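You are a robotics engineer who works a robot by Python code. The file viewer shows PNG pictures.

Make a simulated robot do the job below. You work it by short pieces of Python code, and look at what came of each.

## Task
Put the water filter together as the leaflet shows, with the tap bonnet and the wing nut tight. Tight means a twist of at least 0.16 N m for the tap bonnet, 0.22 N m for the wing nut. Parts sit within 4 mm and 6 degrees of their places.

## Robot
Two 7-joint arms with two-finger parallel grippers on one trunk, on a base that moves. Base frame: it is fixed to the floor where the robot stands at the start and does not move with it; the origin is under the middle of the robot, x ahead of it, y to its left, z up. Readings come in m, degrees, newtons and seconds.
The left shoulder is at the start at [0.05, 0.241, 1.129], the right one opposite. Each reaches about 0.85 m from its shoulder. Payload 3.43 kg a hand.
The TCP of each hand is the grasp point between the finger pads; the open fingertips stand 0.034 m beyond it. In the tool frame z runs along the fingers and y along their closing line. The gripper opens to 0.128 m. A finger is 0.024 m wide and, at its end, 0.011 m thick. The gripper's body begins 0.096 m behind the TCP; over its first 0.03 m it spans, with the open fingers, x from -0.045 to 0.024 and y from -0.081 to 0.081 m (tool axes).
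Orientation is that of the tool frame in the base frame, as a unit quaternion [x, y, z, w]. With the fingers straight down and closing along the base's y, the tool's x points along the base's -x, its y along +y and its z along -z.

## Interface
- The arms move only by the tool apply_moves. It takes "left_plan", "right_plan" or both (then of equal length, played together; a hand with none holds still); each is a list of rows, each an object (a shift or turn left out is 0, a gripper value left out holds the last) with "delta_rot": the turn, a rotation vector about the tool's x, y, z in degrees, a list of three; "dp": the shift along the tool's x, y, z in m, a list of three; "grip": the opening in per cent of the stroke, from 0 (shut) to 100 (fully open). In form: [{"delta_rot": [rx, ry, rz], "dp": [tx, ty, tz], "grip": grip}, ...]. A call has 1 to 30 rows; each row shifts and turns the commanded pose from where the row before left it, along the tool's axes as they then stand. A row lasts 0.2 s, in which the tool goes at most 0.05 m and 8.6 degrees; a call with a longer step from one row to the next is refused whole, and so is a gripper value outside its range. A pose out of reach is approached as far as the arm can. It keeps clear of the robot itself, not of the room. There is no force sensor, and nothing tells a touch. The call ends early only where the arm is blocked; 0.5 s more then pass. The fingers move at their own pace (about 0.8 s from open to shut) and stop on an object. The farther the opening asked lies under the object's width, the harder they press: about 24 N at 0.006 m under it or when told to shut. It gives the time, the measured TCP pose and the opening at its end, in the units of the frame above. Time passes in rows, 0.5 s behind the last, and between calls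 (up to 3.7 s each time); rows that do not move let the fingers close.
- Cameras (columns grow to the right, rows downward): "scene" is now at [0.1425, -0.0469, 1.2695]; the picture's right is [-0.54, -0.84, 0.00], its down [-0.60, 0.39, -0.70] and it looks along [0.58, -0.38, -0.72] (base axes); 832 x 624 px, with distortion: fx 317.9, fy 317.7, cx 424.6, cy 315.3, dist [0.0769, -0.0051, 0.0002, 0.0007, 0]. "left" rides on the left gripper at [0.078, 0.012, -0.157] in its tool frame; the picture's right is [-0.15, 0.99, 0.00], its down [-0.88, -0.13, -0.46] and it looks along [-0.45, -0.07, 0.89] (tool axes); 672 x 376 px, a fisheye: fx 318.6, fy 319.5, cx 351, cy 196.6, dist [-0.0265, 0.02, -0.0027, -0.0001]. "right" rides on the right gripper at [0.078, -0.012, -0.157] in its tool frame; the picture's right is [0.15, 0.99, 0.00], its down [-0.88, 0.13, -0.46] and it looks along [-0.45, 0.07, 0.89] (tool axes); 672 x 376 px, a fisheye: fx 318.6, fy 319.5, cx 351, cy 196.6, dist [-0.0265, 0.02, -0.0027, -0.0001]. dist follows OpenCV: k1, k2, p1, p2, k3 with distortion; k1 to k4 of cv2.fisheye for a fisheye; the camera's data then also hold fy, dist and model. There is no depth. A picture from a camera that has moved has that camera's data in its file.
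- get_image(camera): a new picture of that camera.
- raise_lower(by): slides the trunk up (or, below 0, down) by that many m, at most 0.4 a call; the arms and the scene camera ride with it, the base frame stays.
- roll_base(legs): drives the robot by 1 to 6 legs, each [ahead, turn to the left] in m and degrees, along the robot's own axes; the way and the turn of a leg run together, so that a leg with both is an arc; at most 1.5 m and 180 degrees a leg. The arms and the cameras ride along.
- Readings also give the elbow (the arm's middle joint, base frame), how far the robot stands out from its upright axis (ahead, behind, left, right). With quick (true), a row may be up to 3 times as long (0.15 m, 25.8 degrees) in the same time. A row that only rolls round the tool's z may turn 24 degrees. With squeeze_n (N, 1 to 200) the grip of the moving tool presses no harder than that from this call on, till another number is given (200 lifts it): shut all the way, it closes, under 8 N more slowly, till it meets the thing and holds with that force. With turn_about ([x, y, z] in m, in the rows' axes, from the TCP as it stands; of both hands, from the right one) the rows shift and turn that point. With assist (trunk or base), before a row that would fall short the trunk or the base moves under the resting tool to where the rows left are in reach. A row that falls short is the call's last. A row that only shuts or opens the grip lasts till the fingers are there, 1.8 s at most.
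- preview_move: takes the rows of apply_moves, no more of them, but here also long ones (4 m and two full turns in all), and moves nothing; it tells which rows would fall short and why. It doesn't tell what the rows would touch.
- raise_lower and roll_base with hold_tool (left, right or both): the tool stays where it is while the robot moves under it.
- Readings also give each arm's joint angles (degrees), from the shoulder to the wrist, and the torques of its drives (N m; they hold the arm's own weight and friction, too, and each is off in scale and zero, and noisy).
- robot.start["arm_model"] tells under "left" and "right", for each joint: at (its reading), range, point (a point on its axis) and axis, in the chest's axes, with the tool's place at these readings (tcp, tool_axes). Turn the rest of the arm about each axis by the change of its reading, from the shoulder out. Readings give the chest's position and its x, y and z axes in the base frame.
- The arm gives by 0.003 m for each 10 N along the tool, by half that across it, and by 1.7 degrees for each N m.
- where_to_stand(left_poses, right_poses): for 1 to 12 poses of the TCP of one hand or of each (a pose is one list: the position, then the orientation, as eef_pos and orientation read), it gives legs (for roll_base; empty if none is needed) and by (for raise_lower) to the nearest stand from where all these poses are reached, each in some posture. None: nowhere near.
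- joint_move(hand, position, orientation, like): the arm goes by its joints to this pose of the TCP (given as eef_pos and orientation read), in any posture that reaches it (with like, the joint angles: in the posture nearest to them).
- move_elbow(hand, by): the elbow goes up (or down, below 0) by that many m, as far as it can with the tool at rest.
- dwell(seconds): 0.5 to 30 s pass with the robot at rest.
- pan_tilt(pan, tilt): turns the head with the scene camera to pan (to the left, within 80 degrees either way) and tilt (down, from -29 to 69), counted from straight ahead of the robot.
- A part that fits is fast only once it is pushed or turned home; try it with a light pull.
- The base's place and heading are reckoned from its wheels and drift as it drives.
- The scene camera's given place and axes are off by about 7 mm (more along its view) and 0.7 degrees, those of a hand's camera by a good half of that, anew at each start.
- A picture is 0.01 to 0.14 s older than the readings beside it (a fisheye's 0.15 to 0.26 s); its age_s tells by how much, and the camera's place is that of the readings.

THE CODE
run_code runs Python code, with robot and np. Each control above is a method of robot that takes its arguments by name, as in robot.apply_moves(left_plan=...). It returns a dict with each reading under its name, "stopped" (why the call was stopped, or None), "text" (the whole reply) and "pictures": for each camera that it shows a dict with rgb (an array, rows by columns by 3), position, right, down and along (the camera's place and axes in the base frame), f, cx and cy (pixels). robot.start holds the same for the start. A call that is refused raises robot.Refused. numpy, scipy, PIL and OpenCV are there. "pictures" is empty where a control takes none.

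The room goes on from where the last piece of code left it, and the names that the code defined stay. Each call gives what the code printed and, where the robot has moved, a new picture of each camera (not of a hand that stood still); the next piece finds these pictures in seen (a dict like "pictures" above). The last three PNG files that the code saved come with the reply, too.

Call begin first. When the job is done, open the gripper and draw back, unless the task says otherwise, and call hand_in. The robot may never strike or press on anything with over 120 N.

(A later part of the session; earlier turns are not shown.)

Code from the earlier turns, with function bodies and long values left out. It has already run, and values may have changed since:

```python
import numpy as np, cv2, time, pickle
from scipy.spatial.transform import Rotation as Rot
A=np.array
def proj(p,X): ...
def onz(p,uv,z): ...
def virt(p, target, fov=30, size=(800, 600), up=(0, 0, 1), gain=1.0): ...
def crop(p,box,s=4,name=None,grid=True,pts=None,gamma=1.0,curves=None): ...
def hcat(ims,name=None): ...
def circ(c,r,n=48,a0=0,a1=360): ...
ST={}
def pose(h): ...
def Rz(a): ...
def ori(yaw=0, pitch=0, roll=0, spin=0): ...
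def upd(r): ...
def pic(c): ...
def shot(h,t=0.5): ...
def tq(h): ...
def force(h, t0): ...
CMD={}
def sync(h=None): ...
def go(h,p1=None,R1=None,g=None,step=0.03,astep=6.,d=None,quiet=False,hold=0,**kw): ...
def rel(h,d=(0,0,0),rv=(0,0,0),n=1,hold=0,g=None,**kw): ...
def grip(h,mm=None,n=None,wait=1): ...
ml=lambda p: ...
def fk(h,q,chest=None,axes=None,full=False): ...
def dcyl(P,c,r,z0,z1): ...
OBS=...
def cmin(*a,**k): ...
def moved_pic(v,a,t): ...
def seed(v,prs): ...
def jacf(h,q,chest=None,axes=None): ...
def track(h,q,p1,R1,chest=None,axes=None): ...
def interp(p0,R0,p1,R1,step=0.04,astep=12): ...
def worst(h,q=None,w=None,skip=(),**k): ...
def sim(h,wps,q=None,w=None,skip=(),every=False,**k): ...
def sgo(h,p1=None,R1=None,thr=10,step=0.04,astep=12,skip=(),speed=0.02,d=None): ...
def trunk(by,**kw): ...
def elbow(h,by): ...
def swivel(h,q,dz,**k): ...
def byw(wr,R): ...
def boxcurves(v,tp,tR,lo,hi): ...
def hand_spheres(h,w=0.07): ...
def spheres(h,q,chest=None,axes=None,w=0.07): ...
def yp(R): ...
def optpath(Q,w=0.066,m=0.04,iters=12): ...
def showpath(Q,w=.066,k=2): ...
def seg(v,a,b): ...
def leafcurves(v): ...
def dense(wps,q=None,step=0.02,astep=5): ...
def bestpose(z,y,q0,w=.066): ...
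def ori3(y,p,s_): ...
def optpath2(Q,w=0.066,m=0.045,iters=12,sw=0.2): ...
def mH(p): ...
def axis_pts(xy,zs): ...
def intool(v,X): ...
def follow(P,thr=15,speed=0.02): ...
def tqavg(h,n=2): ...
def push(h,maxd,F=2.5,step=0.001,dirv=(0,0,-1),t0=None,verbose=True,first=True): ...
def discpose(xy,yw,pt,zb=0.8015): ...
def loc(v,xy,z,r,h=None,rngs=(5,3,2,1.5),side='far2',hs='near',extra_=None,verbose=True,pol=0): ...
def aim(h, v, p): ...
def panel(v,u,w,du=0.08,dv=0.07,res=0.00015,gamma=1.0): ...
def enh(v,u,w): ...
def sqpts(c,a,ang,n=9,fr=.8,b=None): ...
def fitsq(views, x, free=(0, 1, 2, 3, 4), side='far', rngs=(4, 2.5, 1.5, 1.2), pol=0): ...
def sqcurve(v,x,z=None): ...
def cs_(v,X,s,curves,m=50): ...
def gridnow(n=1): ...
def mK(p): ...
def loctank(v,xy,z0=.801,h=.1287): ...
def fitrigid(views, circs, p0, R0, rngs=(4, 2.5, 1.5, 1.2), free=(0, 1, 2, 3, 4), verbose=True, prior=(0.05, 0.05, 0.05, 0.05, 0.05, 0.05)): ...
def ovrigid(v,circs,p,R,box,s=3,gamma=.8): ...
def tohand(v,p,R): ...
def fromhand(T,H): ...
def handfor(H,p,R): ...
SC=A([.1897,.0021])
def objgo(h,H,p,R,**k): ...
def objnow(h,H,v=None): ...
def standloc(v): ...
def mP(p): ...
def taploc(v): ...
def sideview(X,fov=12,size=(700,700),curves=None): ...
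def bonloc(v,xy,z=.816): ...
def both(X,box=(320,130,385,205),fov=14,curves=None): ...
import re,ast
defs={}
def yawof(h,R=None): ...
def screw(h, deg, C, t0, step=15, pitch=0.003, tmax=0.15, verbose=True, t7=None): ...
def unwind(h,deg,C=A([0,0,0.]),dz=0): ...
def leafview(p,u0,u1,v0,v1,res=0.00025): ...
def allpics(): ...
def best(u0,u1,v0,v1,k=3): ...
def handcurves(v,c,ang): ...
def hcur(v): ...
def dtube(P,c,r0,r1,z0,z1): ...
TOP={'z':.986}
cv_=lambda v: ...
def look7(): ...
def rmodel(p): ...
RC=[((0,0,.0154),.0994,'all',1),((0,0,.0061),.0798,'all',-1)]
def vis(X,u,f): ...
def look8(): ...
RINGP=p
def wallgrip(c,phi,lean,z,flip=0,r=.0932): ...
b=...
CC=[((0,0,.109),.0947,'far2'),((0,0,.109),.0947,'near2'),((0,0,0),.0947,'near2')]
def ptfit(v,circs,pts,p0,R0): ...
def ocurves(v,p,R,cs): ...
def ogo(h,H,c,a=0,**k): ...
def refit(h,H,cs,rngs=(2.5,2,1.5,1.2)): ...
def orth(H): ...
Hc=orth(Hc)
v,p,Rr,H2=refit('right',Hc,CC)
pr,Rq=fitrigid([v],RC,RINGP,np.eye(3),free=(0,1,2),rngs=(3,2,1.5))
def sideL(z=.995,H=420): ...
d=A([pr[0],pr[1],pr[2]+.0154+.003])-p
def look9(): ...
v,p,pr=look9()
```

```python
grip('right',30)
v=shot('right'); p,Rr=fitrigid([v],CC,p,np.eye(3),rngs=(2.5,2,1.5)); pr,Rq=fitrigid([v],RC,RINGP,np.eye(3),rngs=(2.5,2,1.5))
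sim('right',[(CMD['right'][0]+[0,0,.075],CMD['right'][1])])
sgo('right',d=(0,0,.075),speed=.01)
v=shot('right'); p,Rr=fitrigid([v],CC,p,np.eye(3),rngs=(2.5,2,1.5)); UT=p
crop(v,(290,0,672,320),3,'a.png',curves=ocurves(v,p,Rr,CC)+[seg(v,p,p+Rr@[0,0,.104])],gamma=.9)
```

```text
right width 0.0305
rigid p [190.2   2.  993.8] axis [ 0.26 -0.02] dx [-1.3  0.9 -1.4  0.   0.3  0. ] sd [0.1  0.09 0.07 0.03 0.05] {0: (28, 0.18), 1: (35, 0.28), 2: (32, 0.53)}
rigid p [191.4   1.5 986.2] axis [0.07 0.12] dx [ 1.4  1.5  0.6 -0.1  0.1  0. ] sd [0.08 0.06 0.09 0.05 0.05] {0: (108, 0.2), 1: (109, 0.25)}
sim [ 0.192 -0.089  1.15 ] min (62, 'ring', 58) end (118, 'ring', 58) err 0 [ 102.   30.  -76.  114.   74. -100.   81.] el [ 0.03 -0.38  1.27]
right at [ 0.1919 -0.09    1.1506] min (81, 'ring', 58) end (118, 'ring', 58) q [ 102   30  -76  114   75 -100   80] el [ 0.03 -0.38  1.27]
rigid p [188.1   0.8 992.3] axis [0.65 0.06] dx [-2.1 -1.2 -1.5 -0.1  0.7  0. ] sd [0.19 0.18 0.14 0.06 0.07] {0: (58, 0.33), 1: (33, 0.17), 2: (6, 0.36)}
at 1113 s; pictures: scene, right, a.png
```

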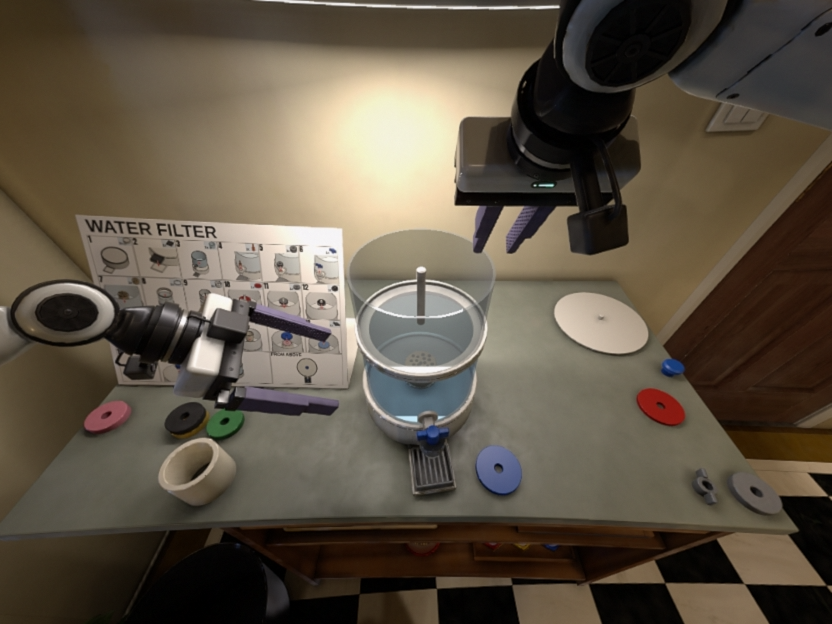

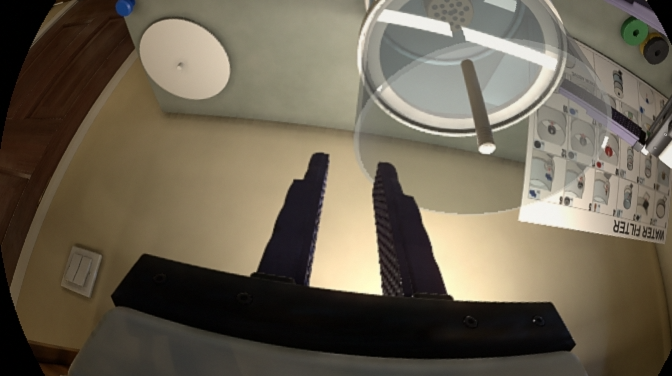

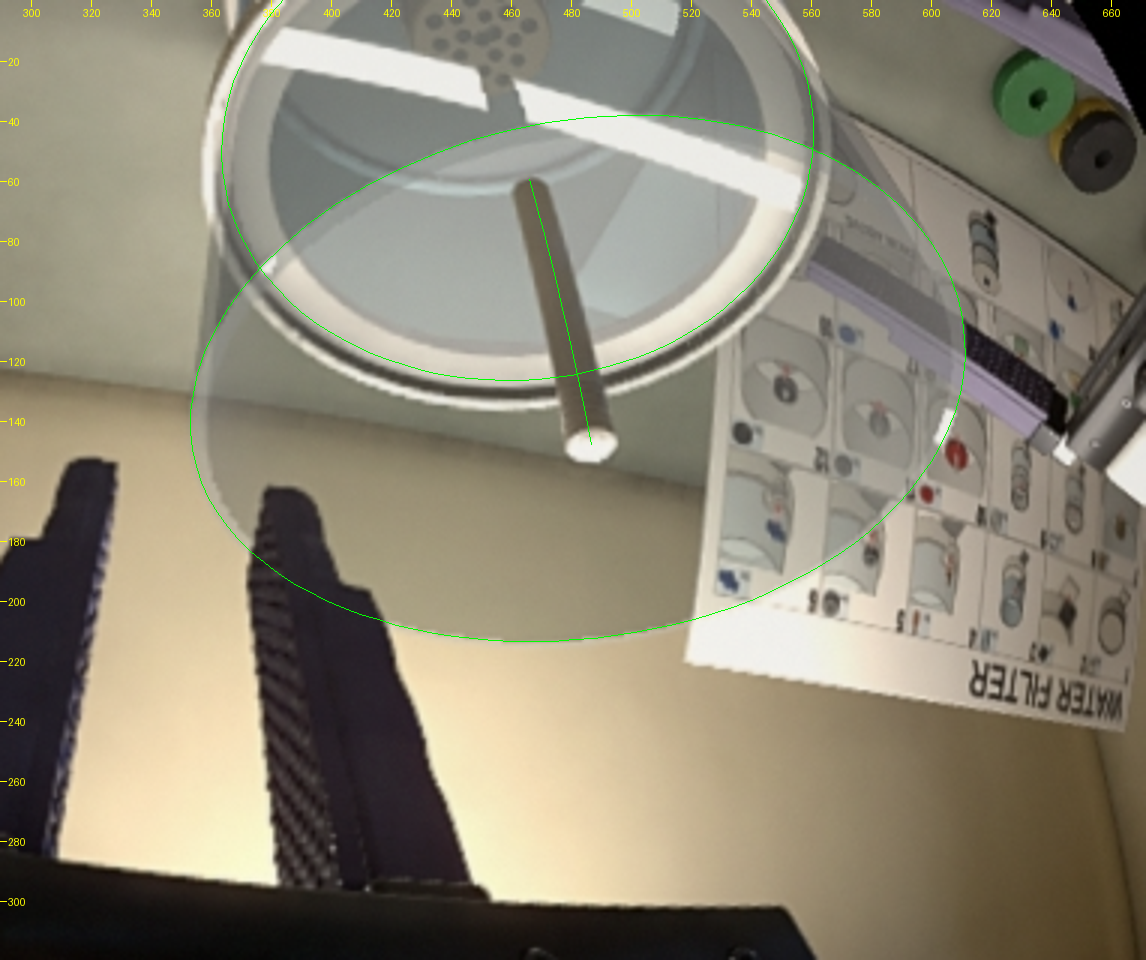

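```python
ROD=A([0.1897,0.001,1.097]); TOP['z']=1.103
OBS['rod']=lambda P:dcyl(P,ROD,.006,.99,1.098)
OBS['floor']=lambda P:dcyl(P,ROD,.095,.985,.997)
print(ST['chest position'], A(robot.start['arm_model']['right']['range']).T)
def dpose(c,yw,pt,flip=1,x0=0.003,lift=0.001):
    # c: centre of the disc's underside
    R=ori(yw,pt,0,180*flip); s=-1 if flip else 1; a=np.radians(pt)
    low=A([s*.012,0,.033]); mid=A([s*x0,0,.030])
    p=A(c,float)-R@mid; p[2]=c[2]+lift-(R@low)[2]; return p,R
def reach(h,p,R,q0):
    q=A(q0,float); pa,Ra=fk(h,q)
    for a,b in interp(pa,Ra,A(p),R,.03,10): q,e=track(h,q,a,b,None,None)
    return q,e
q0=A(ST['right_joint angles'])
for yw in(30,55,75):
  for pt in(0,10,15,20):
    qs=q0.copy(); qs[6]-=180 
    p,R=dpose((ROD[0],ROD[1],1.11),yw,pt); q,e=reach('right',p,R,qs)
    p2,R=dpose((ROD[0],ROD[1],.997),yw,pt); q2,e2=reach('right',p2,R,q)
    print(yw,pt,q.round(0),'%.0f'%(e*1000),cmin('right',q,w=.072,skip=('rod','tank')),q2.round(0),cmin('right',q2,w=.082,skip=('floor','ring')))
```

```text
[-0.2905  0.0015  1.2057] [[ -66.  -23. -147.    2. -164. -115. -172.]
 [ 170.  147.  147.  144.  164.  115.  172.]]
30 0 [ 103.    5.  -76.   69.   98. -108. -144.] 0 {'shelf': (23, 47)} [  92.    9.  -81.   78.   90.  -99. -141.] {'tank': (25, 57), 'rod': (25, 25)}
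30 10 [ 102.   12.  -74.   84.   93. -102. -137.] 0 {'shelf': (52, 47)} [  91.   15.  -81.   92.   84.  -92. -134.] {'tank': (23, 54), 'rod': (27, 27)}
30 15 [ 102.   16.  -74.   90.   91.  -99. -134.] 0 {} [  91.   19.  -81.   98.   81.  -89. -131.] {'tank': (19, 54), 'rod': (27, 53)}
30 20 [ 101.   19.  -73.   96.   88.  -95. -132.] 0 {} [  90.   21.  -81.  104.   77.  -86. -128.] {'tank': (13, 37), 'rod': (27, 53)}
55 0 [ 104.    5.  -77.   69.   98. -108. -168.] 0 {'shelf': (52, 47)} [  92.    9.  -82.   78.   90.  -99. -166.] {'tank': (25, 57), 'rod': (25, 25)}
55 10 [ 101.   14.  -73.   82.   96. -101. -164.] 0 {} [  91.   17.  -80.   90.   87.  -91. -162.] {'tank': (23, 54), 'rod': (27, 27)}
55 15 [ 100.   18.  -72.   88.   95.  -97. -162.] 0 {} [  89.   21.  -79.   96.   85.  -87. -160.] {'tank': (20, 37), 'rod': (27, 53)}
55 20 [  99.   22.  -71.   94.   93.  -92. -161.] 0 {} [  88.   25.  -78.  101.   83.  -82. -159.] {'tank': (13, 37), 'rod': (27, 53)}
75 0 [  98.    4.  -68.   69.   90. -114. -172.] 55 {'shelf': (59, 47)} [  95.   10.  -86.   78.   95.  -96. -172.] {'tank': (20, 55), 'rod': (22, 53)}
75 10 [  94.   11.  -62.   80.   89. -109. -172.] 47 {} [  94.   18.  -85.   88.   95.  -87. -172.] {'tank': (14, 54), 'rod': (23, 53)}
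75 15 [  89.   13.  -56.   84.   87. -108. -172.] 48 {} [  90.   22.  -80.   92.   92.  -85. -172.] {'tank': (14, 54), 'rod': (26, 53)}
75 20 [  85.   16.  -52.   88.   85. -106. -172.] 53 {} [  87.   25.  -78.   96.   90.  -81. -172.] {'tank': (7, 37), 'rod': (27, 58)}
at 1113 s; pictures: none, as the robot has not moved
```

```python
src='''
def dpose(c,yw,pt,flip=1,x0=0.003,lift=0.001):
    R=ori(yw,pt,0,180*flip); s=-1 if flip else 1
    low=A([s*.012,0,.033]); mid=A([s*x0,0,.030])
    p=A(c,float)-R@mid; p[2]=c[2]+lift-(R@low)[2]; return p,R
def dloc(v,xy,zt,r,hr=.007,rngs=(5,3,2,1.5),**k):
    return loc(v,xy,zt,r,hr,rngs=rngs,side='far2',hs='near2',**k)
def dshow(v,c,r,hr=.007,s=6,name=None):
    m=int(r*1900+8); im=cs_(v,c,s,[proj(v,circ(c,r)),proj(v,circ(c,hr))],m=m)
    if name: im.save(name)
    return im
'''
open('lib21.py','w').write(src); exec(src)
RED=A([0.1679,-0.4419])
p,R=dpose((RED[0],RED[1],.801),-10,15)
wp=[((0.17,-0.25,1.15),ori(0,30)),((0.15,-0.33,1.05),ori(0,10)),((0.15,-0.36,1.0),ori(90,0)),((0.15,-0.38,0.97),ori(170,0)),(p+[0,0,.05],R)]
sim('right',wp)
```

```text
sim [ 0.17 -0.25  1.15] min (16, 'tank', 58) end (126, 'tank', 58) err 0 [100.  60. -70. 123.  83. -97.  60.] el [-0.07 -0.5   1.24]
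sim [ 0.15 -0.33  1.05] min (135, 'tank', 58) end (147, 'shelf', 9) err 0 [ 91.  69. -76. 113.  89. -96.  44.] el [-0.11 -0.52  1.21]
sim [ 0.15 -0.36  1.  ] min (127, 'shelf', 9) end (127, 'shelf', 9) err 0 [ 86.  67. -80. 103.  90. -97. -54.] el [-0.1  -0.52  1.2 ]
sim [ 0.15 -0.38  0.97] min (128, 'shelf', 9) end (145, 'shelf', 9) err 0 [  83.   69.  -81.  102.   88.  -93. -138.] el [-0.11 -0.52  1.19]
sim [ 0.163 -0.441  0.887] min (159, 'shelf', 9) end (240, 'shelf', 9) err 0 [  72.   80.  -87.  105.   73.  -65. -141.] el [-0.17 -0.54  1.18]
at 1113 s; pictures: none, as the robot has not moved
```

```python
sgo('right',d=(0,-.03,.005))
for a,b in wp: sgo('right',a,b,speed=.03)
grip('right',88)
v=shot('right'); b=dloc(v,RED,.809,.0358)
dshow(v,(b[0],b[1],.809),.0358,name='a.png')
```

```text
Traceback (most recent call last):
  File "code177", line 1, in <module>
    sgo('right',d=(0,-.03,.005))
    ~~~^^^^^^^^^^^^^^^^^^^^^^^^^
TypeError: 'list' object is not callable
at 1114 s; pictures: scene, right
```

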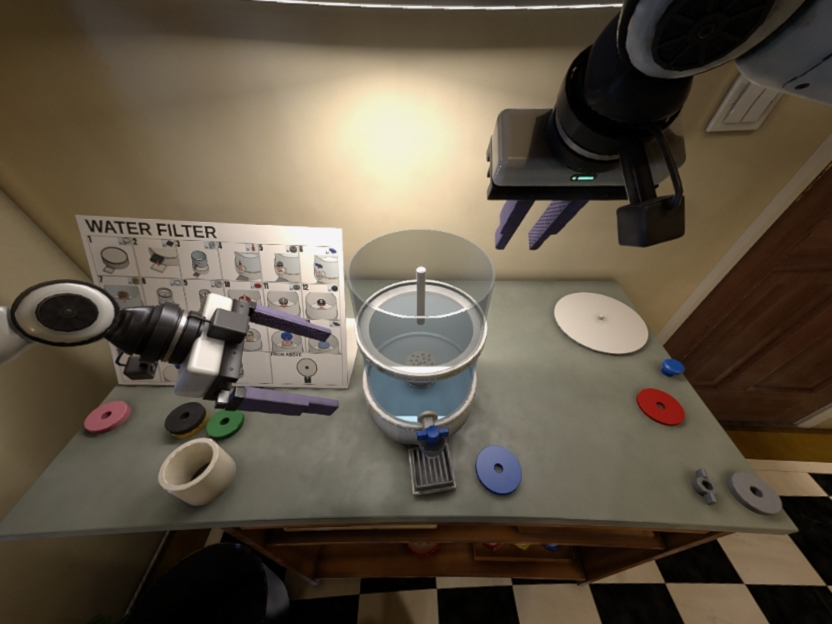

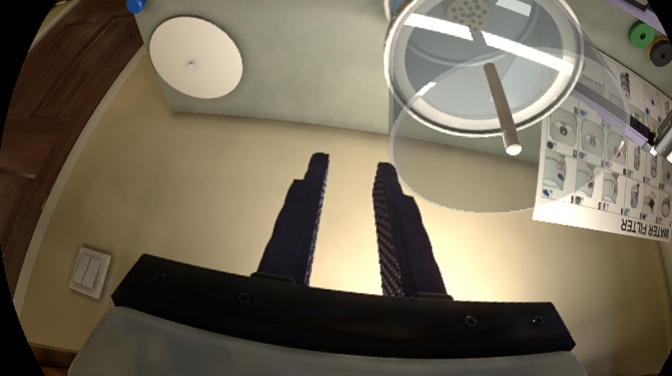

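```python
WPS=wp
bad=[k for k in defs if not callable(globals().get(k))]; print(bad)
print(sorted(defs))
for k in bad: exec(defs[k][1]); print(defs[k][1])
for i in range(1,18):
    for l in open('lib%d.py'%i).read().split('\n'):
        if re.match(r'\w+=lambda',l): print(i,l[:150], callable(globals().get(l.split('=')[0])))
```

```text
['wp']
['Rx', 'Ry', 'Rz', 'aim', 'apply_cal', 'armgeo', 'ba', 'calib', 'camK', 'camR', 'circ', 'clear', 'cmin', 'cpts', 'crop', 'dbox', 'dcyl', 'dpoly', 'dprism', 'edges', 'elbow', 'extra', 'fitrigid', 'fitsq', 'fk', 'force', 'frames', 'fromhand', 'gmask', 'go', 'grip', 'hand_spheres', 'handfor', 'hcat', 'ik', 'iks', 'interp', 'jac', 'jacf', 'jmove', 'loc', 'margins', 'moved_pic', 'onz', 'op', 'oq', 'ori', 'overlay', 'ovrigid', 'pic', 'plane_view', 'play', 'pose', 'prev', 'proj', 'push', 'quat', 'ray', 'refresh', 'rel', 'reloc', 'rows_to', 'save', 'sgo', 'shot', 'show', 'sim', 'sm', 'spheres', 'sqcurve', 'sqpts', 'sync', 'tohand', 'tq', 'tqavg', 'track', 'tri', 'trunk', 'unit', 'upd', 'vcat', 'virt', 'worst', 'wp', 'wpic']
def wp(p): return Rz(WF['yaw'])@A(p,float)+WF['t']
at 1114 s; pictures: none, as the robot has not moved
```

```python
upd(robot.dwell(seconds=.5)); sync('right'); print(CMD['right'][0])
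for a,b in WPS: sgo('right',a,b,speed=.03)
grip('right',88)
v=shot('right'); b=dloc(v,RED,.809,.0358)
dshow(v,(b[0],b[1],.809),.0358,name='a.png')
```

```text
[ 0.192  -0.1175  1.1561]
right at [ 0.1698 -0.2496  1.1499] min (38, 'tank', 58) end (126, 'tank', 58) q [100  60 -70 122  83 -97  60] el [-0.08 -0.5   1.24]
right at [ 0.1514 -0.3297  1.0511] min (141, 'tank', 57) end (146, 'shelf', 9) q [ 89  68 -74 113  89 -97  44] el [-0.11 -0.52  1.21]
right at [ 0.1507 -0.3602  1.0004] min (126, 'shelf', 9) end (126, 'shelf', 9) q [ 83  67 -77 103  89 -97 -54] el [-0.1  -0.52  1.2 ]
right at [ 0.1509 -0.381   0.9704] min (128, 'shelf', 9) end (145, 'shelf', 9) q [  78   69  -76  102   86  -93 -138] el [-0.12 -0.52  1.19]
right at [ 0.1636 -0.4425  0.8843] min (175, 'shelf', 9) end (241, 'shelf', 9) q [  66   79  -80  104   73  -66 -142] el [-0.17 -0.54  1.18]
right width 0.0877
loc [ 166.8 -441.2] shift [-1.1  0.7] n 51 res 0.15
at 1141 s; pictures: scene, right, a.png
```

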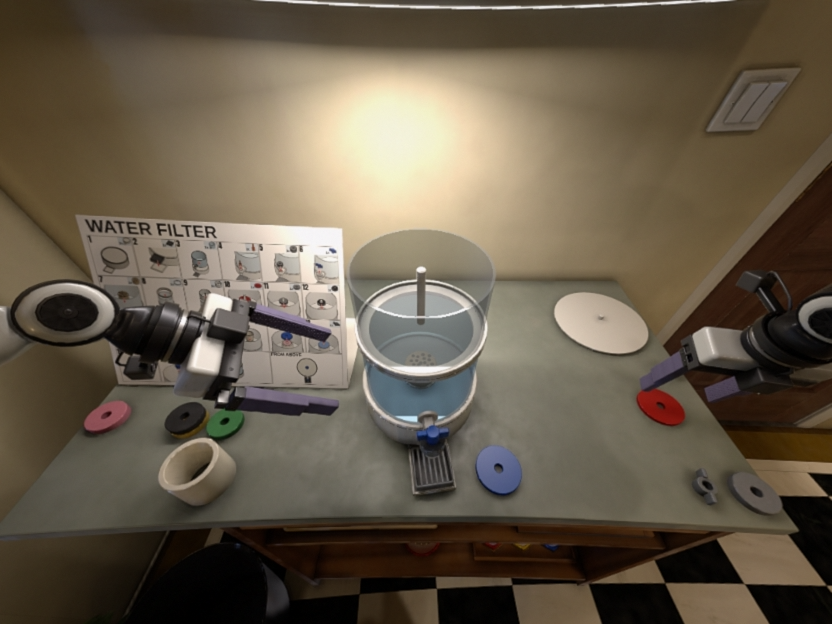

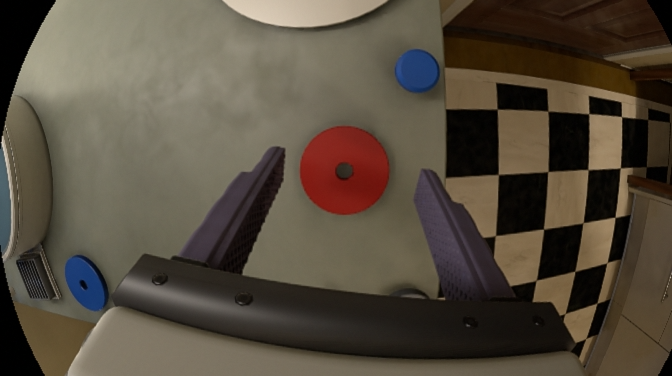

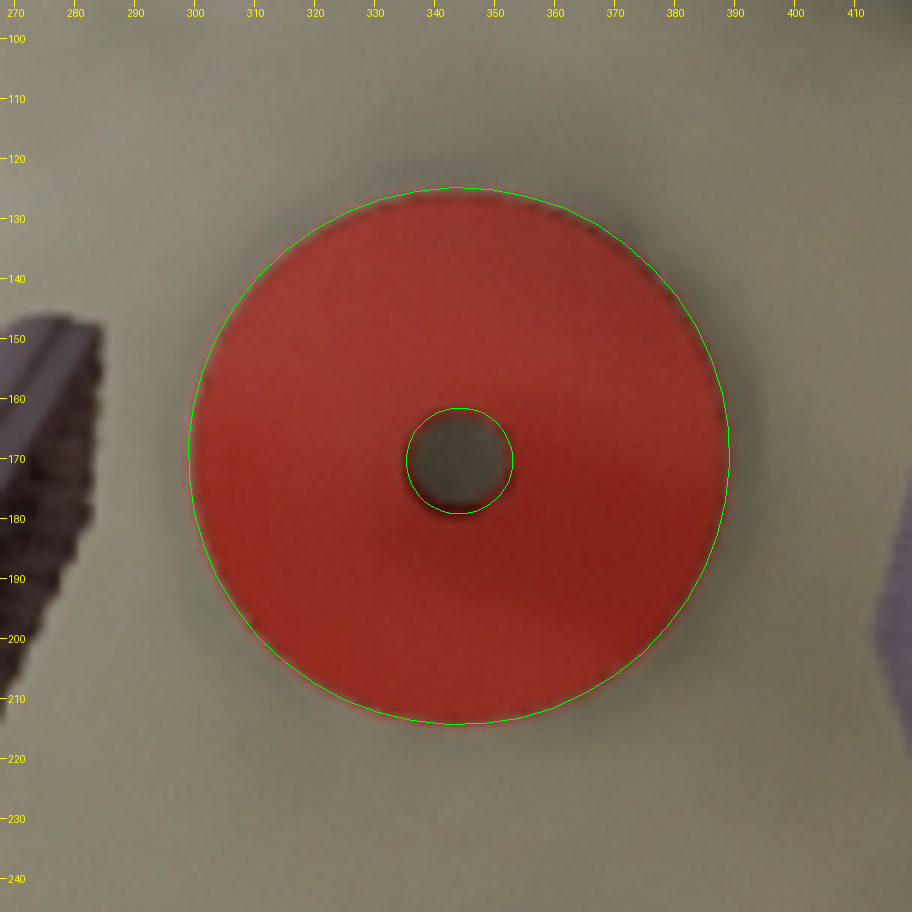

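```python
src='''
def getdisc(h,v,b,zb,th,r,yw,pt,touch=True,n=18,hr=.007,lift=.001,x0=.003,flip=1):
    p,R=dpose((b[0],b[1],zb),yw,pt,flip,x0,lift)
    go(h,aim(h,v,p+[0,0,.012]),R,step=.01,hold=1)
    v=shot(h); b=dloc(v,b,zb+th,r,hr,rngs=(3,2,1.5)); p,R=dpose((b[0],b[1],zb),yw,pt,flip,x0,lift)
    if touch:
        go(h,aim(h,v,p+[0,0,.003]),R,step=.004,hold=1,free=False,quiet=True)
        hit=push(h,.008,F=2.0); f=force(h,ST['t0'])[2]; print('touch z',pose(h)[0][2],'nominal',p[2]-lift,'F',f)
        rel(h,(0,0,min(-f,5)/2200+.0006),hold=1,free=False)
    else: go(h,aim(h,v,p),R,step=.004,hold=1,free=False)
    grip(h,0,n=n)
    v=shot(h); b=dloc(v,b,zb+th,r,hr,rngs=(3,2,1.5)); c=A([b[0],b[1],zb+th]); H=orth(tohand(v,c,np.eye(3))); print('in tool',(H[0]*1000).round(1))
    im=dshow(v,c,r,hr,s=4)
    go(h,d=(0,0,.025),step=.006,hold=1)
    v,c,Rr=objnow(h,H); hcat([im,dshow(v,c,r,hr,s=4)],'a.png'); return H
def orth(H): return H[0],Rot.from_matrix(H[1]).as_matrix()
'''
open('lib22.py','w').write(src); exec(src)
Hd=getdisc('right',v,b,.801,.008,.0355,-10,15)
```

```text
right at [ 0.1614 -0.44    0.8513] err [-1.3 -1.8  0. ] [ 0.   0.4 -0. ] w 0.0877 q [  63   77  -82  103   70  -62 -140]
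loc [ 167.8 -440.1] shift [1.  1.1] n 54 res 0.24
push True 838.3:838.0/[ 0.1 -0.1 -0.4] 837.3:836.4/[-0.2 -0.3  0.4] 836.3:836.4/[-1.  -0.3  1.6] 835.3:835.7/[-0.4  0.8 -0.4] 834.3:835.7/[-2.5  0.4 -0. ] 833.3:835.7/[-1.6  0.2 -2.5]
touch z 0.8357000000000001 nominal 0.8359813808087696 F -2.4523027606059498
right width 0.0687
loc [ 167.5 -439.3] shift [-0.3  0.8] n 38 res 0.10
in tool [-2.1 -0.1 26.2]
right at [ 0.1649 -0.4377  0.8599] err [ 1.9  1.  -0.1] [-0.1 -0.1 -0.1] w 0.0687 q [  63   77  -81  103   70  -63 -140]
at 1152 s; pictures: scene, right, a.png
```

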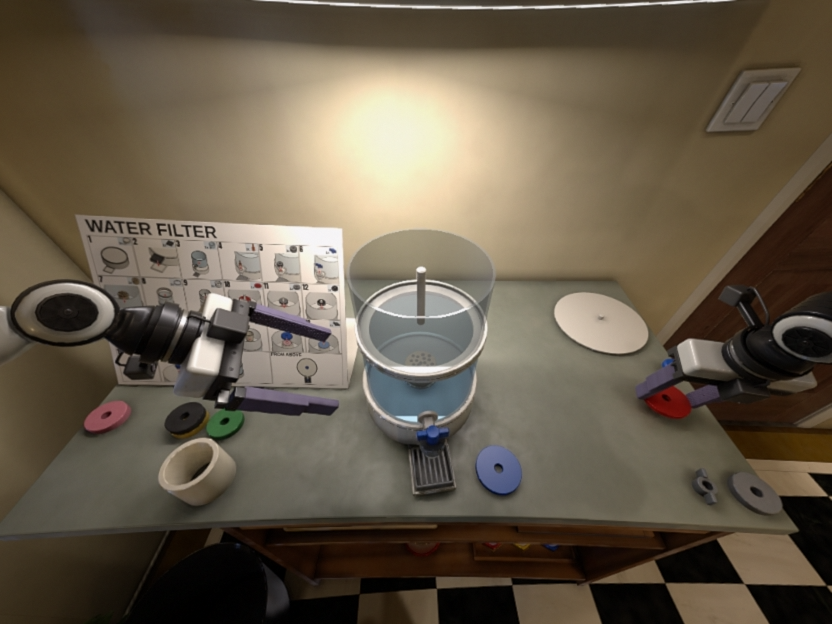

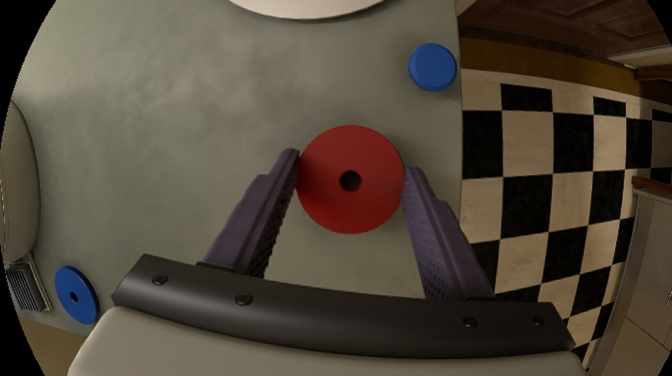

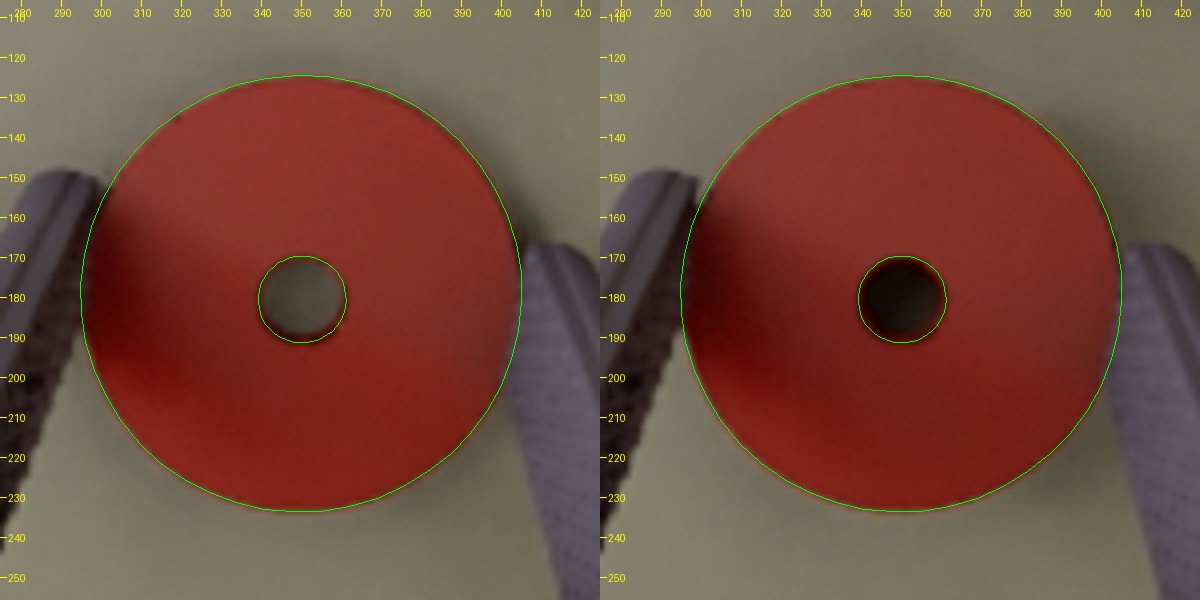

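```python
sgo('left',(0.14,0.165,1.072),ori(-74,50))
W=[handfor(Hd,c,Rz(a)) for c,a in[((.16,-.36,1.0),10),((.17,-.22,1.135),30),((ROD[0],ROD[1],1.135),40)]]
sim('right',W)
for a,b in W: sgo('right',a,b,speed=.025)
def rodlook(h,H,th,z=None,hr=.007,fov=16):
    v,c,Rr=objnow(h,H); o='left' if h=='right' else 'right'
    vo=pic(o); q=virt(vo,ROD+[0,0,.005],fov,(600,600))
    cb=c-Rr[:,2]*th
    im=crop(v,np.r_[proj(v,c)-25,proj(v,c)+25],12,curves=[proj(v,circ(c,hr)),proj(v,circ((cb[0],cb[1],ROD[2]),.0058))],gamma=.8)
    hcat([im,crop(q,(0,0,600,600),1,gamma=.8,curves=[seg(q,ROD,ROD+[0,0,.03])])],'a.png'); print('disc underside - rod',((cb-ROD)*1000).round(1)); return v,cb
pt,Rt=handfor(Hd,(ROD[0],ROD[1],1.097+.012+.008),Rz(40)); go('right',pt,Rt,step=.006,hold=1)
v,cb=rodlook('right',Hd,.008)
```

```text
left at [0.1399 0.1637 1.0712] min (54, 'ring', 58) end (57, 'tank', 58) q [ 76  73 -70 119 116 -54 -36] el [-0.13  0.53  1.19]
sim [ 0.155 -0.36   1.026] min (136, 'shelf', 47) end (136, 'shelf', 47) err 0 [  80.   75.  -70.  116.   83.  -89. -141.] el [-0.14 -0.53  1.2 ]
sim [ 0.166 -0.222  1.161] min (84, 'shelf', 47) end (84, 'shelf', 47) err 0 [  97.   50.  -64.  107.   95. -107. -142.] el [-0.03 -0.47  1.24]
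sim [ 0.186 -0.002  1.161] min (24, 'tank', 53) end (40, 'rod', 53) err 0 [ 101.   14.  -70.   88.   89. -102. -135.] el [ 0.06 -0.3   1.27]
right at [ 0.1543 -0.3587  1.0252] min (136, 'shelf', 47) end (136, 'shelf', 47) q [  80   75  -68  116   83  -90 -140] el [-0.14 -0.53  1.19]
right at [ 0.1643 -0.2214  1.1601] min (84, 'shelf', 47) end (85, 'shelf', 47) q [ 100   51  -67  107   96 -106 -142] el [-0.04 -0.47  1.25]
right at [ 0.1834 -0.0007  1.1584] min (25, 'tank', 58) end (38, 'rod', 58) q [ 104   15  -75   89   93  -98 -135] el [ 0.05 -0.3   1.29]
right at [ 0.1875 -0.0006  1.1422] err [ 1.9  1.  -0.6] [0.  0.2 0.2] w 0.0687 q [ 102   16  -76   90   92  -97 -135]
disc underside - rod [ 1.9 -1.2 11. ]
at 1170 s; pictures: scene, right, left, a.png
```

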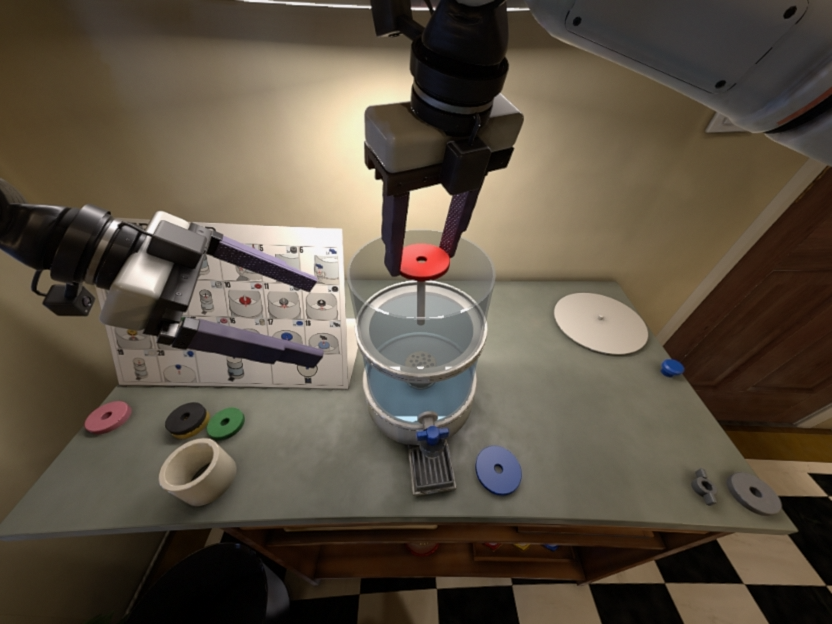

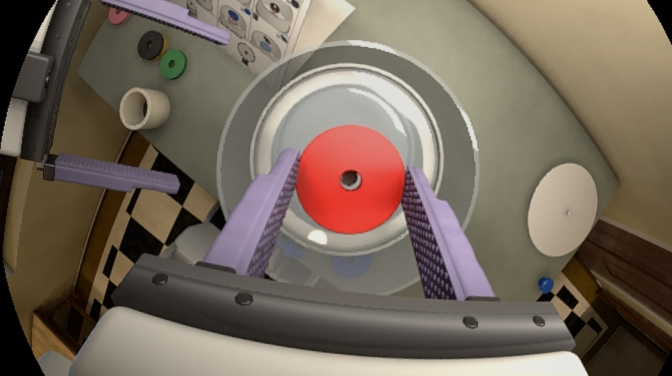

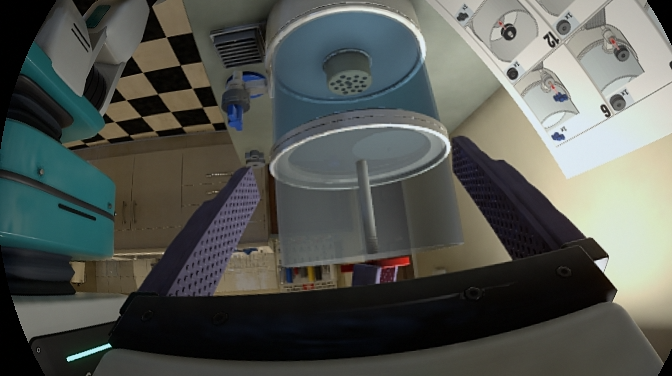

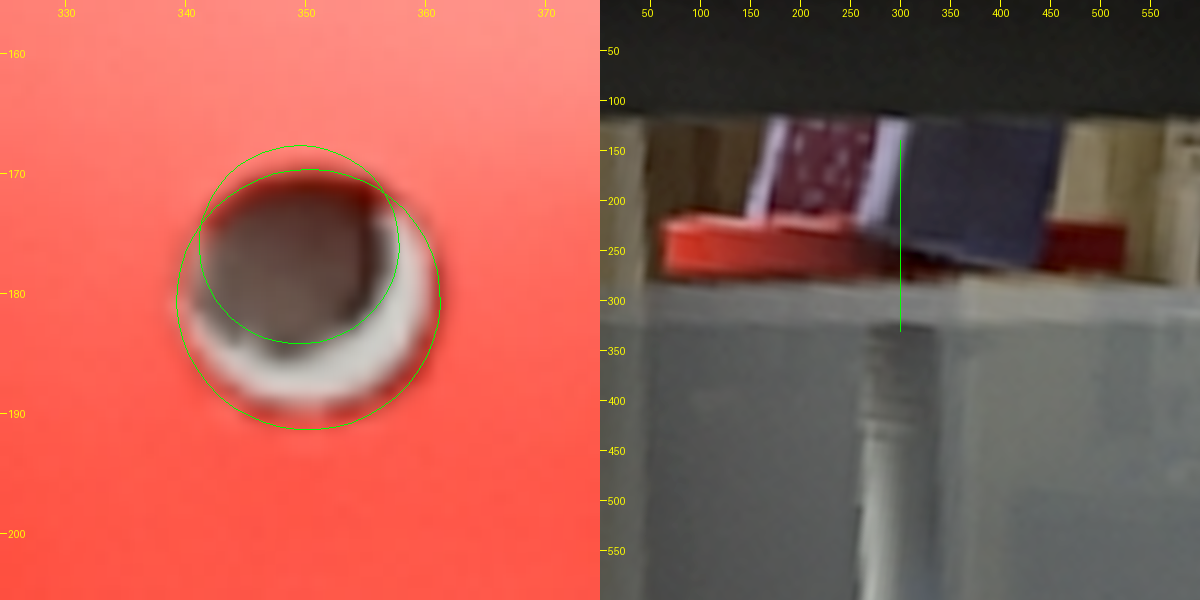

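```python
def rimfit(v,verbose=True):
    p,_=fitrigid([v],[((0,0,0),.0947,'all')],(ROD[0],ROD[1],1.1025),np.eye(3),free=(0,1,2),rngs=(3,2,1.5),verbose=verbose); return p
pr=rimfit(v); print((pr-cb)*1000)
print((onz(v,(348.8,177.2),cb[2]-.008)-cb)*1000)
crop(v,(200,20,500,310),4,'a.png',curves=[proj(v,circ(pr,.0947,90))],gamma=.9)
```

```text
rigid p [ 189.7    1.5 1098.5] axis [0. 0.] dx [-0.   0.5 -4.   0.   0.   0. ] sd [0.12 0.08 0.18] {0: (55, 0.23)}
[-1.9957  1.6265 -9.4813]
[-0.6095  0.1725 -8.    ]
at 1170 s; pictures: a.png
```

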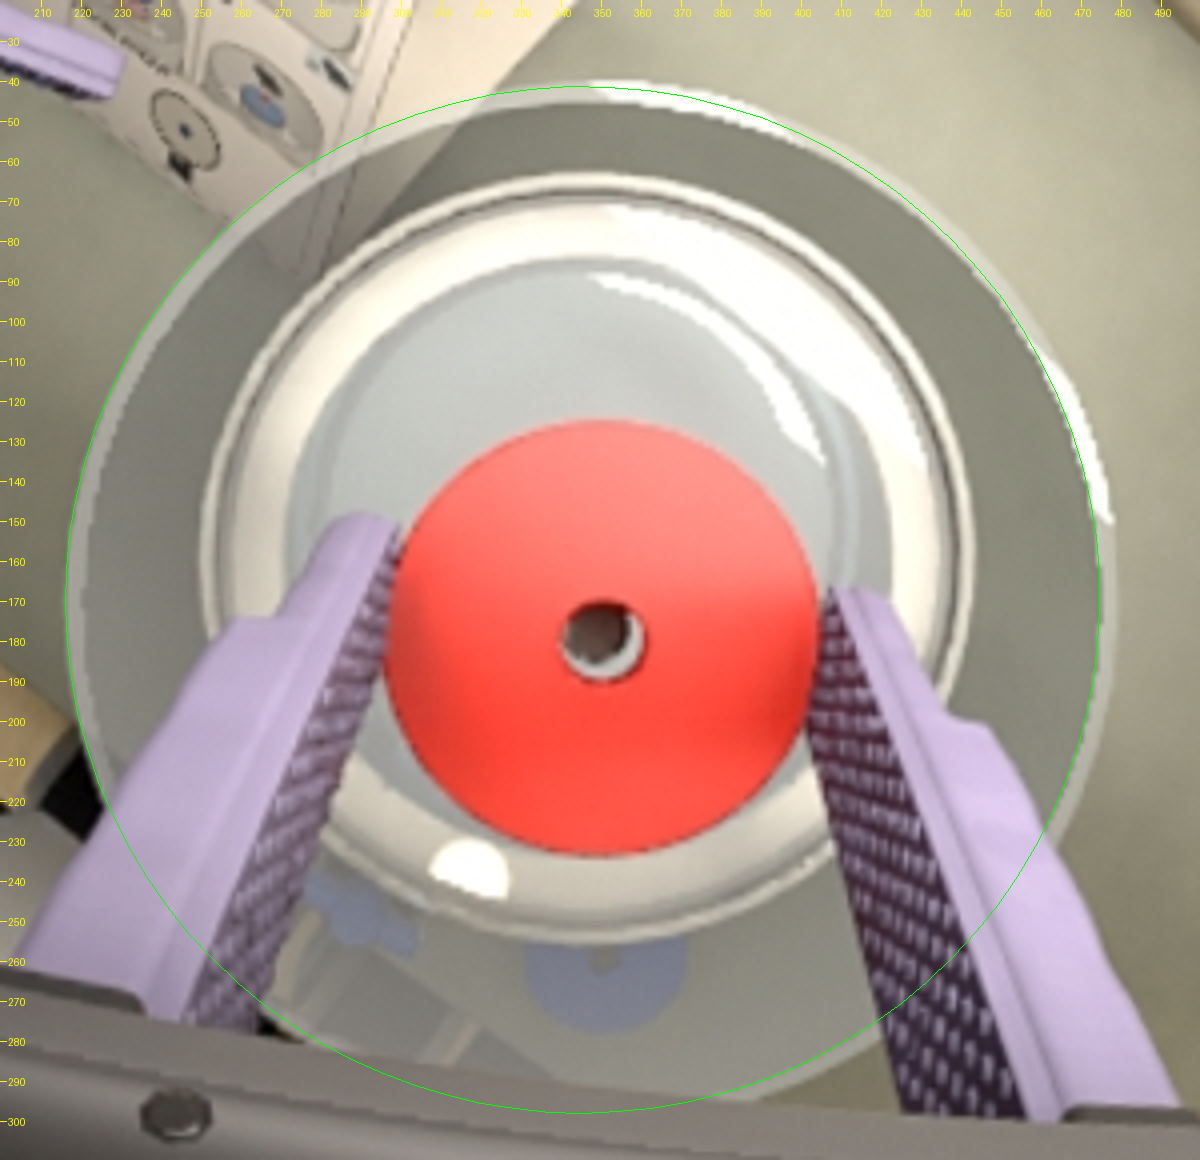

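```python
def rimfit(v,verbose=True):
    p,_=fitrigid([v],[((0,0,0),.0947,'all',1),((0,0,0),.0917,'all',-1)],(ROD[0],ROD[1],1.1025),np.eye(3),free=(0,1,2),rngs=(4,2.5,1.5),verbose=verbose); return p
pr=rimfit(v); print((pr-cb)*1000)
rel('right',(-.0009,.0001,-.0045),n=2,hold=1,free=False)
v,cb=rodlook('right',Hd,.008); pr=rimfit(v); print((pr-cb)*1000)
```

```text
rigid p [ 190.2   -0.3 1102.5] axis [0. 0.] dx [ 0.5 -1.3  0.   0.   0.   0. ] sd [0.07 0.06 0.12] {0: (66, 0.42), 1: (68, 0.25)}
[-1.4511 -0.1345 -5.4693]
disc underside - rod [-0.5 -1.8  6. ]
rigid p [ 189.7   -0.5 1102.5] axis [0. 0.] dx [ 0.  -1.5  0.   0.   0.   0. ] sd [0.08 0.06 0.14] {0: (65, 0.42), 1: (70, 0.31)}
[ 0.4728  0.3046 -0.4279]
at 1171 s; pictures: scene, right, a.png
```

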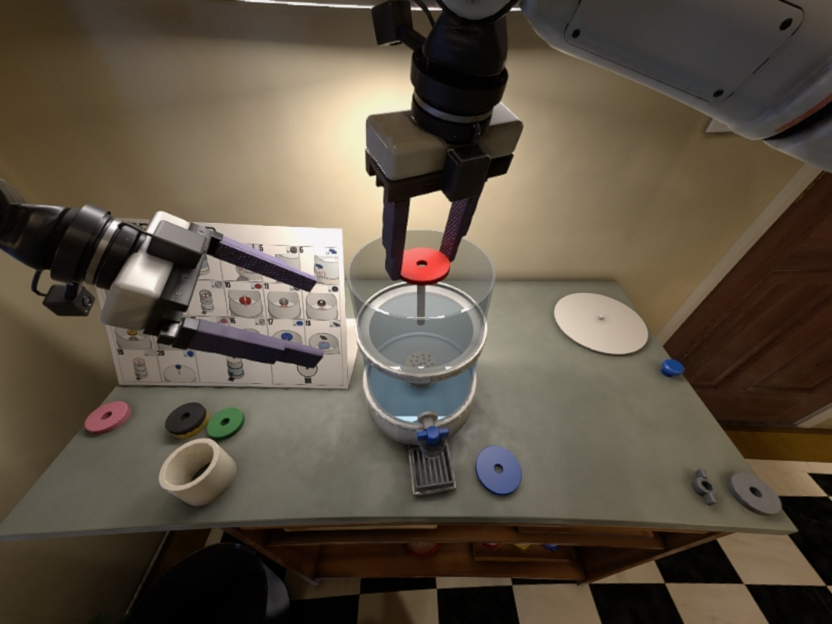

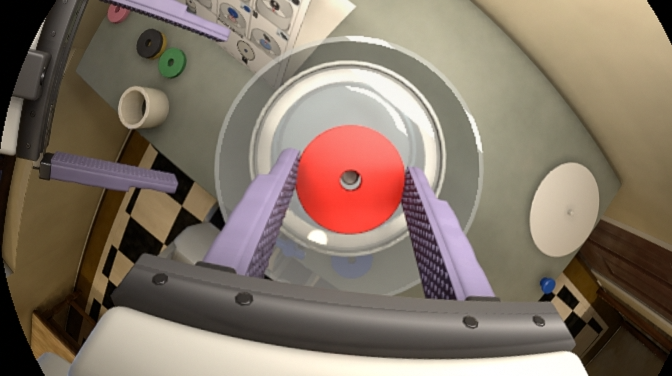

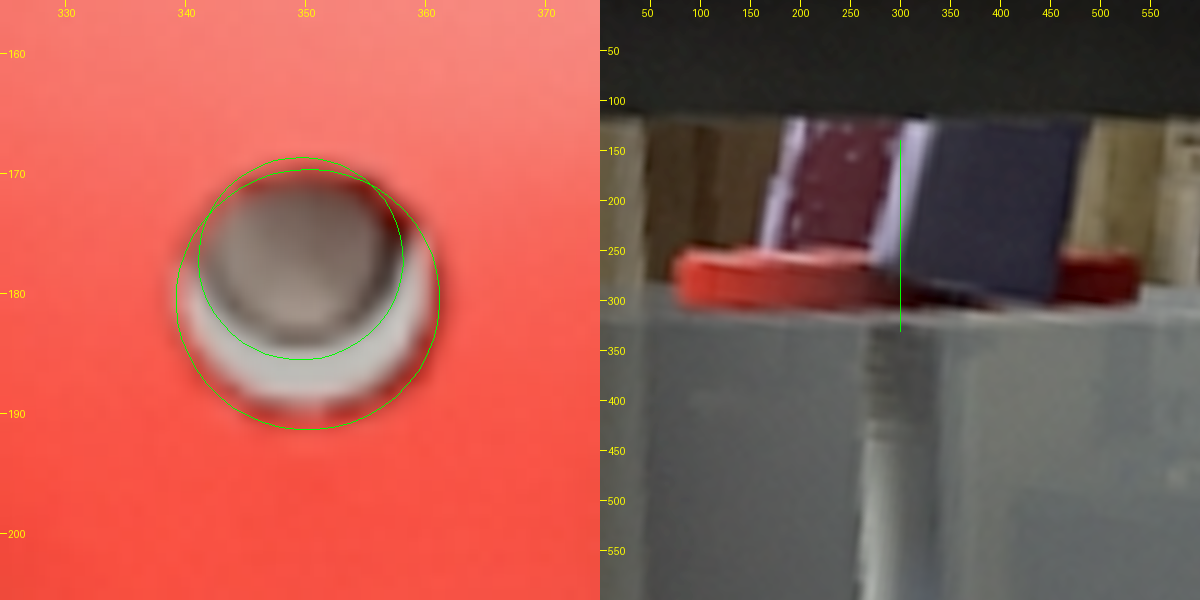

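```python
rel('right',(.0005,.0003,0),free=False)
hit=push('right',.014,F=1.8); t0=ST['t0']
v,cb=rodlook('right',Hd,.008); pr=rimfit(v); print((pr-cb)*1000)
```

```text
push False 1130.1:1128.7/[ 0.1  0.5 -0.5] 1129.1:1129.2/[ 0.5  0.8 -1.1] 1128.1:1129.2/[ 0.2  0.5 -0.3] 1127.1:1127.0/[ 0.1  0.4 -0.4] 1126.1:1125.0/[ 0.2  0.5 -0.7] 1125.1:1124.8/[ 0.2  0.9 -0.9] 1124.1:1123.2/[ 0.1  0.5 -0.5]
disc underside - rod [ 0.9  0.3 -7.8]
rigid p [ 190.2    0.3 1102.3] axis [0. 0.] dx [ 0.5 -0.7 -0.2  0.   0.   0. ] sd [0.07 0.06 0.13] {0: (65, 0.43), 1: (70, 0.39)}
[-0.3833 -1.0354 13.1175]
at 1180 s; pictures: scene, right, a.png
```

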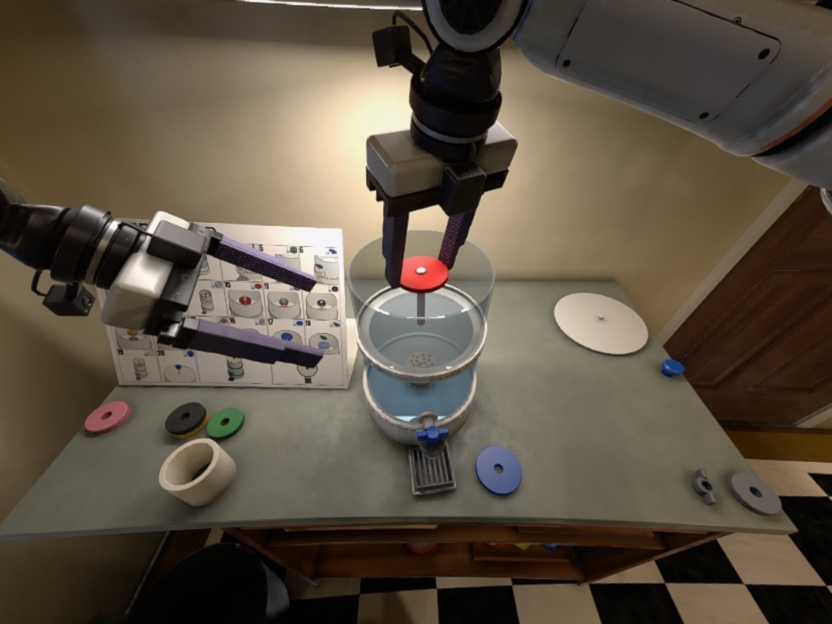

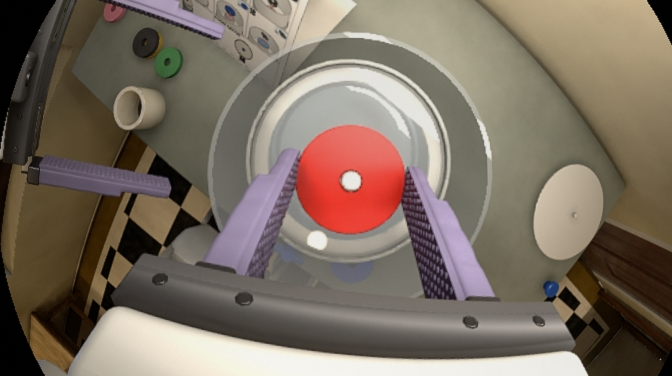

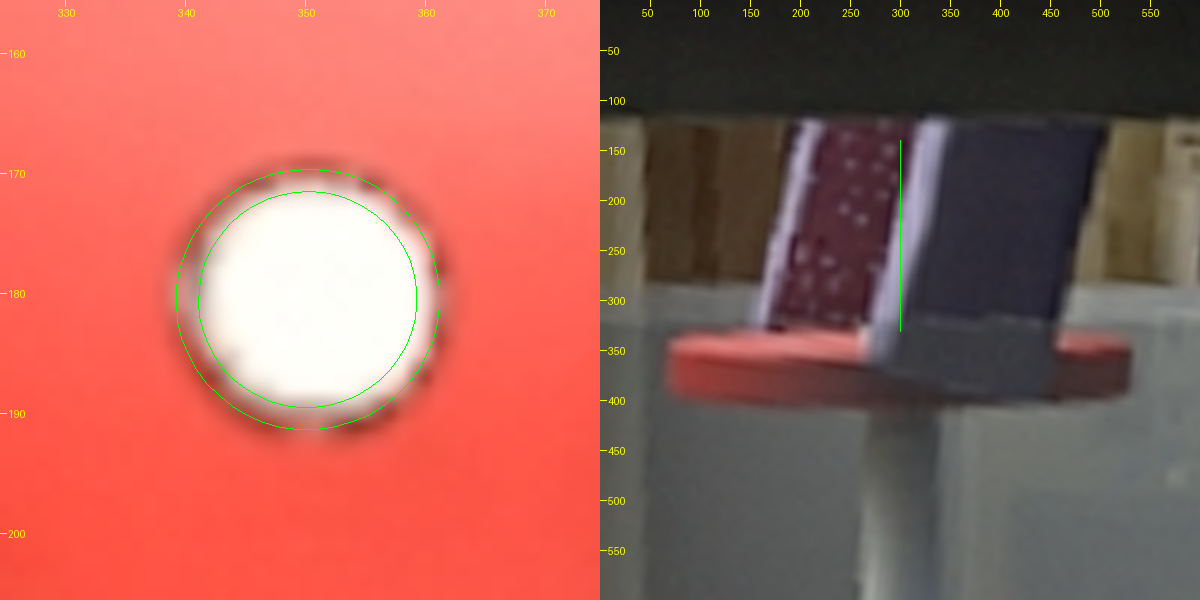

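```python
src='''
def rimfit(v,verbose=True):
    p,_=fitrigid([v],[((0,0,0),.0947,'all',1),((0,0,0),.0917,'all',-1)],(ROD[0],ROD[1],1.1025),np.eye(3),free=(0,1,2),rngs=(4,2.5,1.5),verbose=verbose); return p
def slide(h,H,th,zend,step=.012):
    while True:
        v,c,Rr=objnow(h,H); cb=c-Rr[:,2]*th; pr=rimfit(v,False); e=pr-cb; zb=cb[2]; e[2]=0
        if np.linalg.norm(e)>.003 or abs(pr[2]-1.1025)>.004: print('rim fit doubtful',pr); e*=0
        dz=min(step,zb-zend)
        if dz<.0015: break
        tb=tq(h); r=rel(h,(e[0]*.5,e[1]*.5,-dz),n=3,hold=1,free=False); f=force(h,tb)
        print('z %.1f e %s df %s'%(zb*1000,(e[:2]*1000).round(1),f.round(1)),end=' | ')
        if r['stopped'] or np.linalg.norm(f)>5: print('JAM?'); return False
    print(); return True
'''
open('lib23.py','w').write(src); exec(src)
ROD[:2]=(0.190,0.0)
ok=slide('right',Hd,.008,.997+.007)
if ok: hit=push('right',.014,F=2.5)
v,c,Rr=objnow('right',Hd); print(c-[0,0,.008],worst('right',skip=('floor','ring')))
def stackview(o,z=1.04):
    vo=pic(o); q=virt(vo,(ROD[0],ROD[1],z),26,(700,700)); return crop(q,(0,0,700,700),1,gamma=.8)
hcat([dshow(v,c,.0355,s=4),stackview('left')],'a.png')
```

```text
z 1089.2 e [-0.4 -1. ] df [-1.  -0.5 -0.7] | z 1076.3 e [ 0.4 -0.3] df [ 1.2  0.8 -0.2] | z 1064.9 e [-0.3 -0. ] df [-0.1 -0.7 -0.5] | z 1053.2 e [-0.6  0.2] df [ 0.4  1.3 -0.4] | z 1040.7 e [-0.2  0.1] df [ 0.1 -0.3  0.5] | z 1030.0 e [-1.1 -0. ] df [ 0.3  0.3 -0.5] | z 1016.6 e [-0.7 -0.4] df [-0.2 -0.7 -1.2] | z 1006.6 e [-0.3  0.1] df [ 0.3  1.9 -0.2] | 
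push True 1035.5:1035.1/[ 0.3  0.3 -0.2] 1034.5:1032.4/[ 0.5  0.3 -0.6] 1033.5:1032.6/[-0.9 -0.3 -0.7] 1032.5:1032.2/[-0.8 -0.4 -1.2] 1031.5:1032.1/[-0.5 -0.2 -1.6] 1030.5:1032.1/[-0.4 -0.1 -3.2]
[ 0.1881 -0.0018  0.9974] (18, 'rod', 58)
at 1197 s; pictures: scene, right, a.png
```

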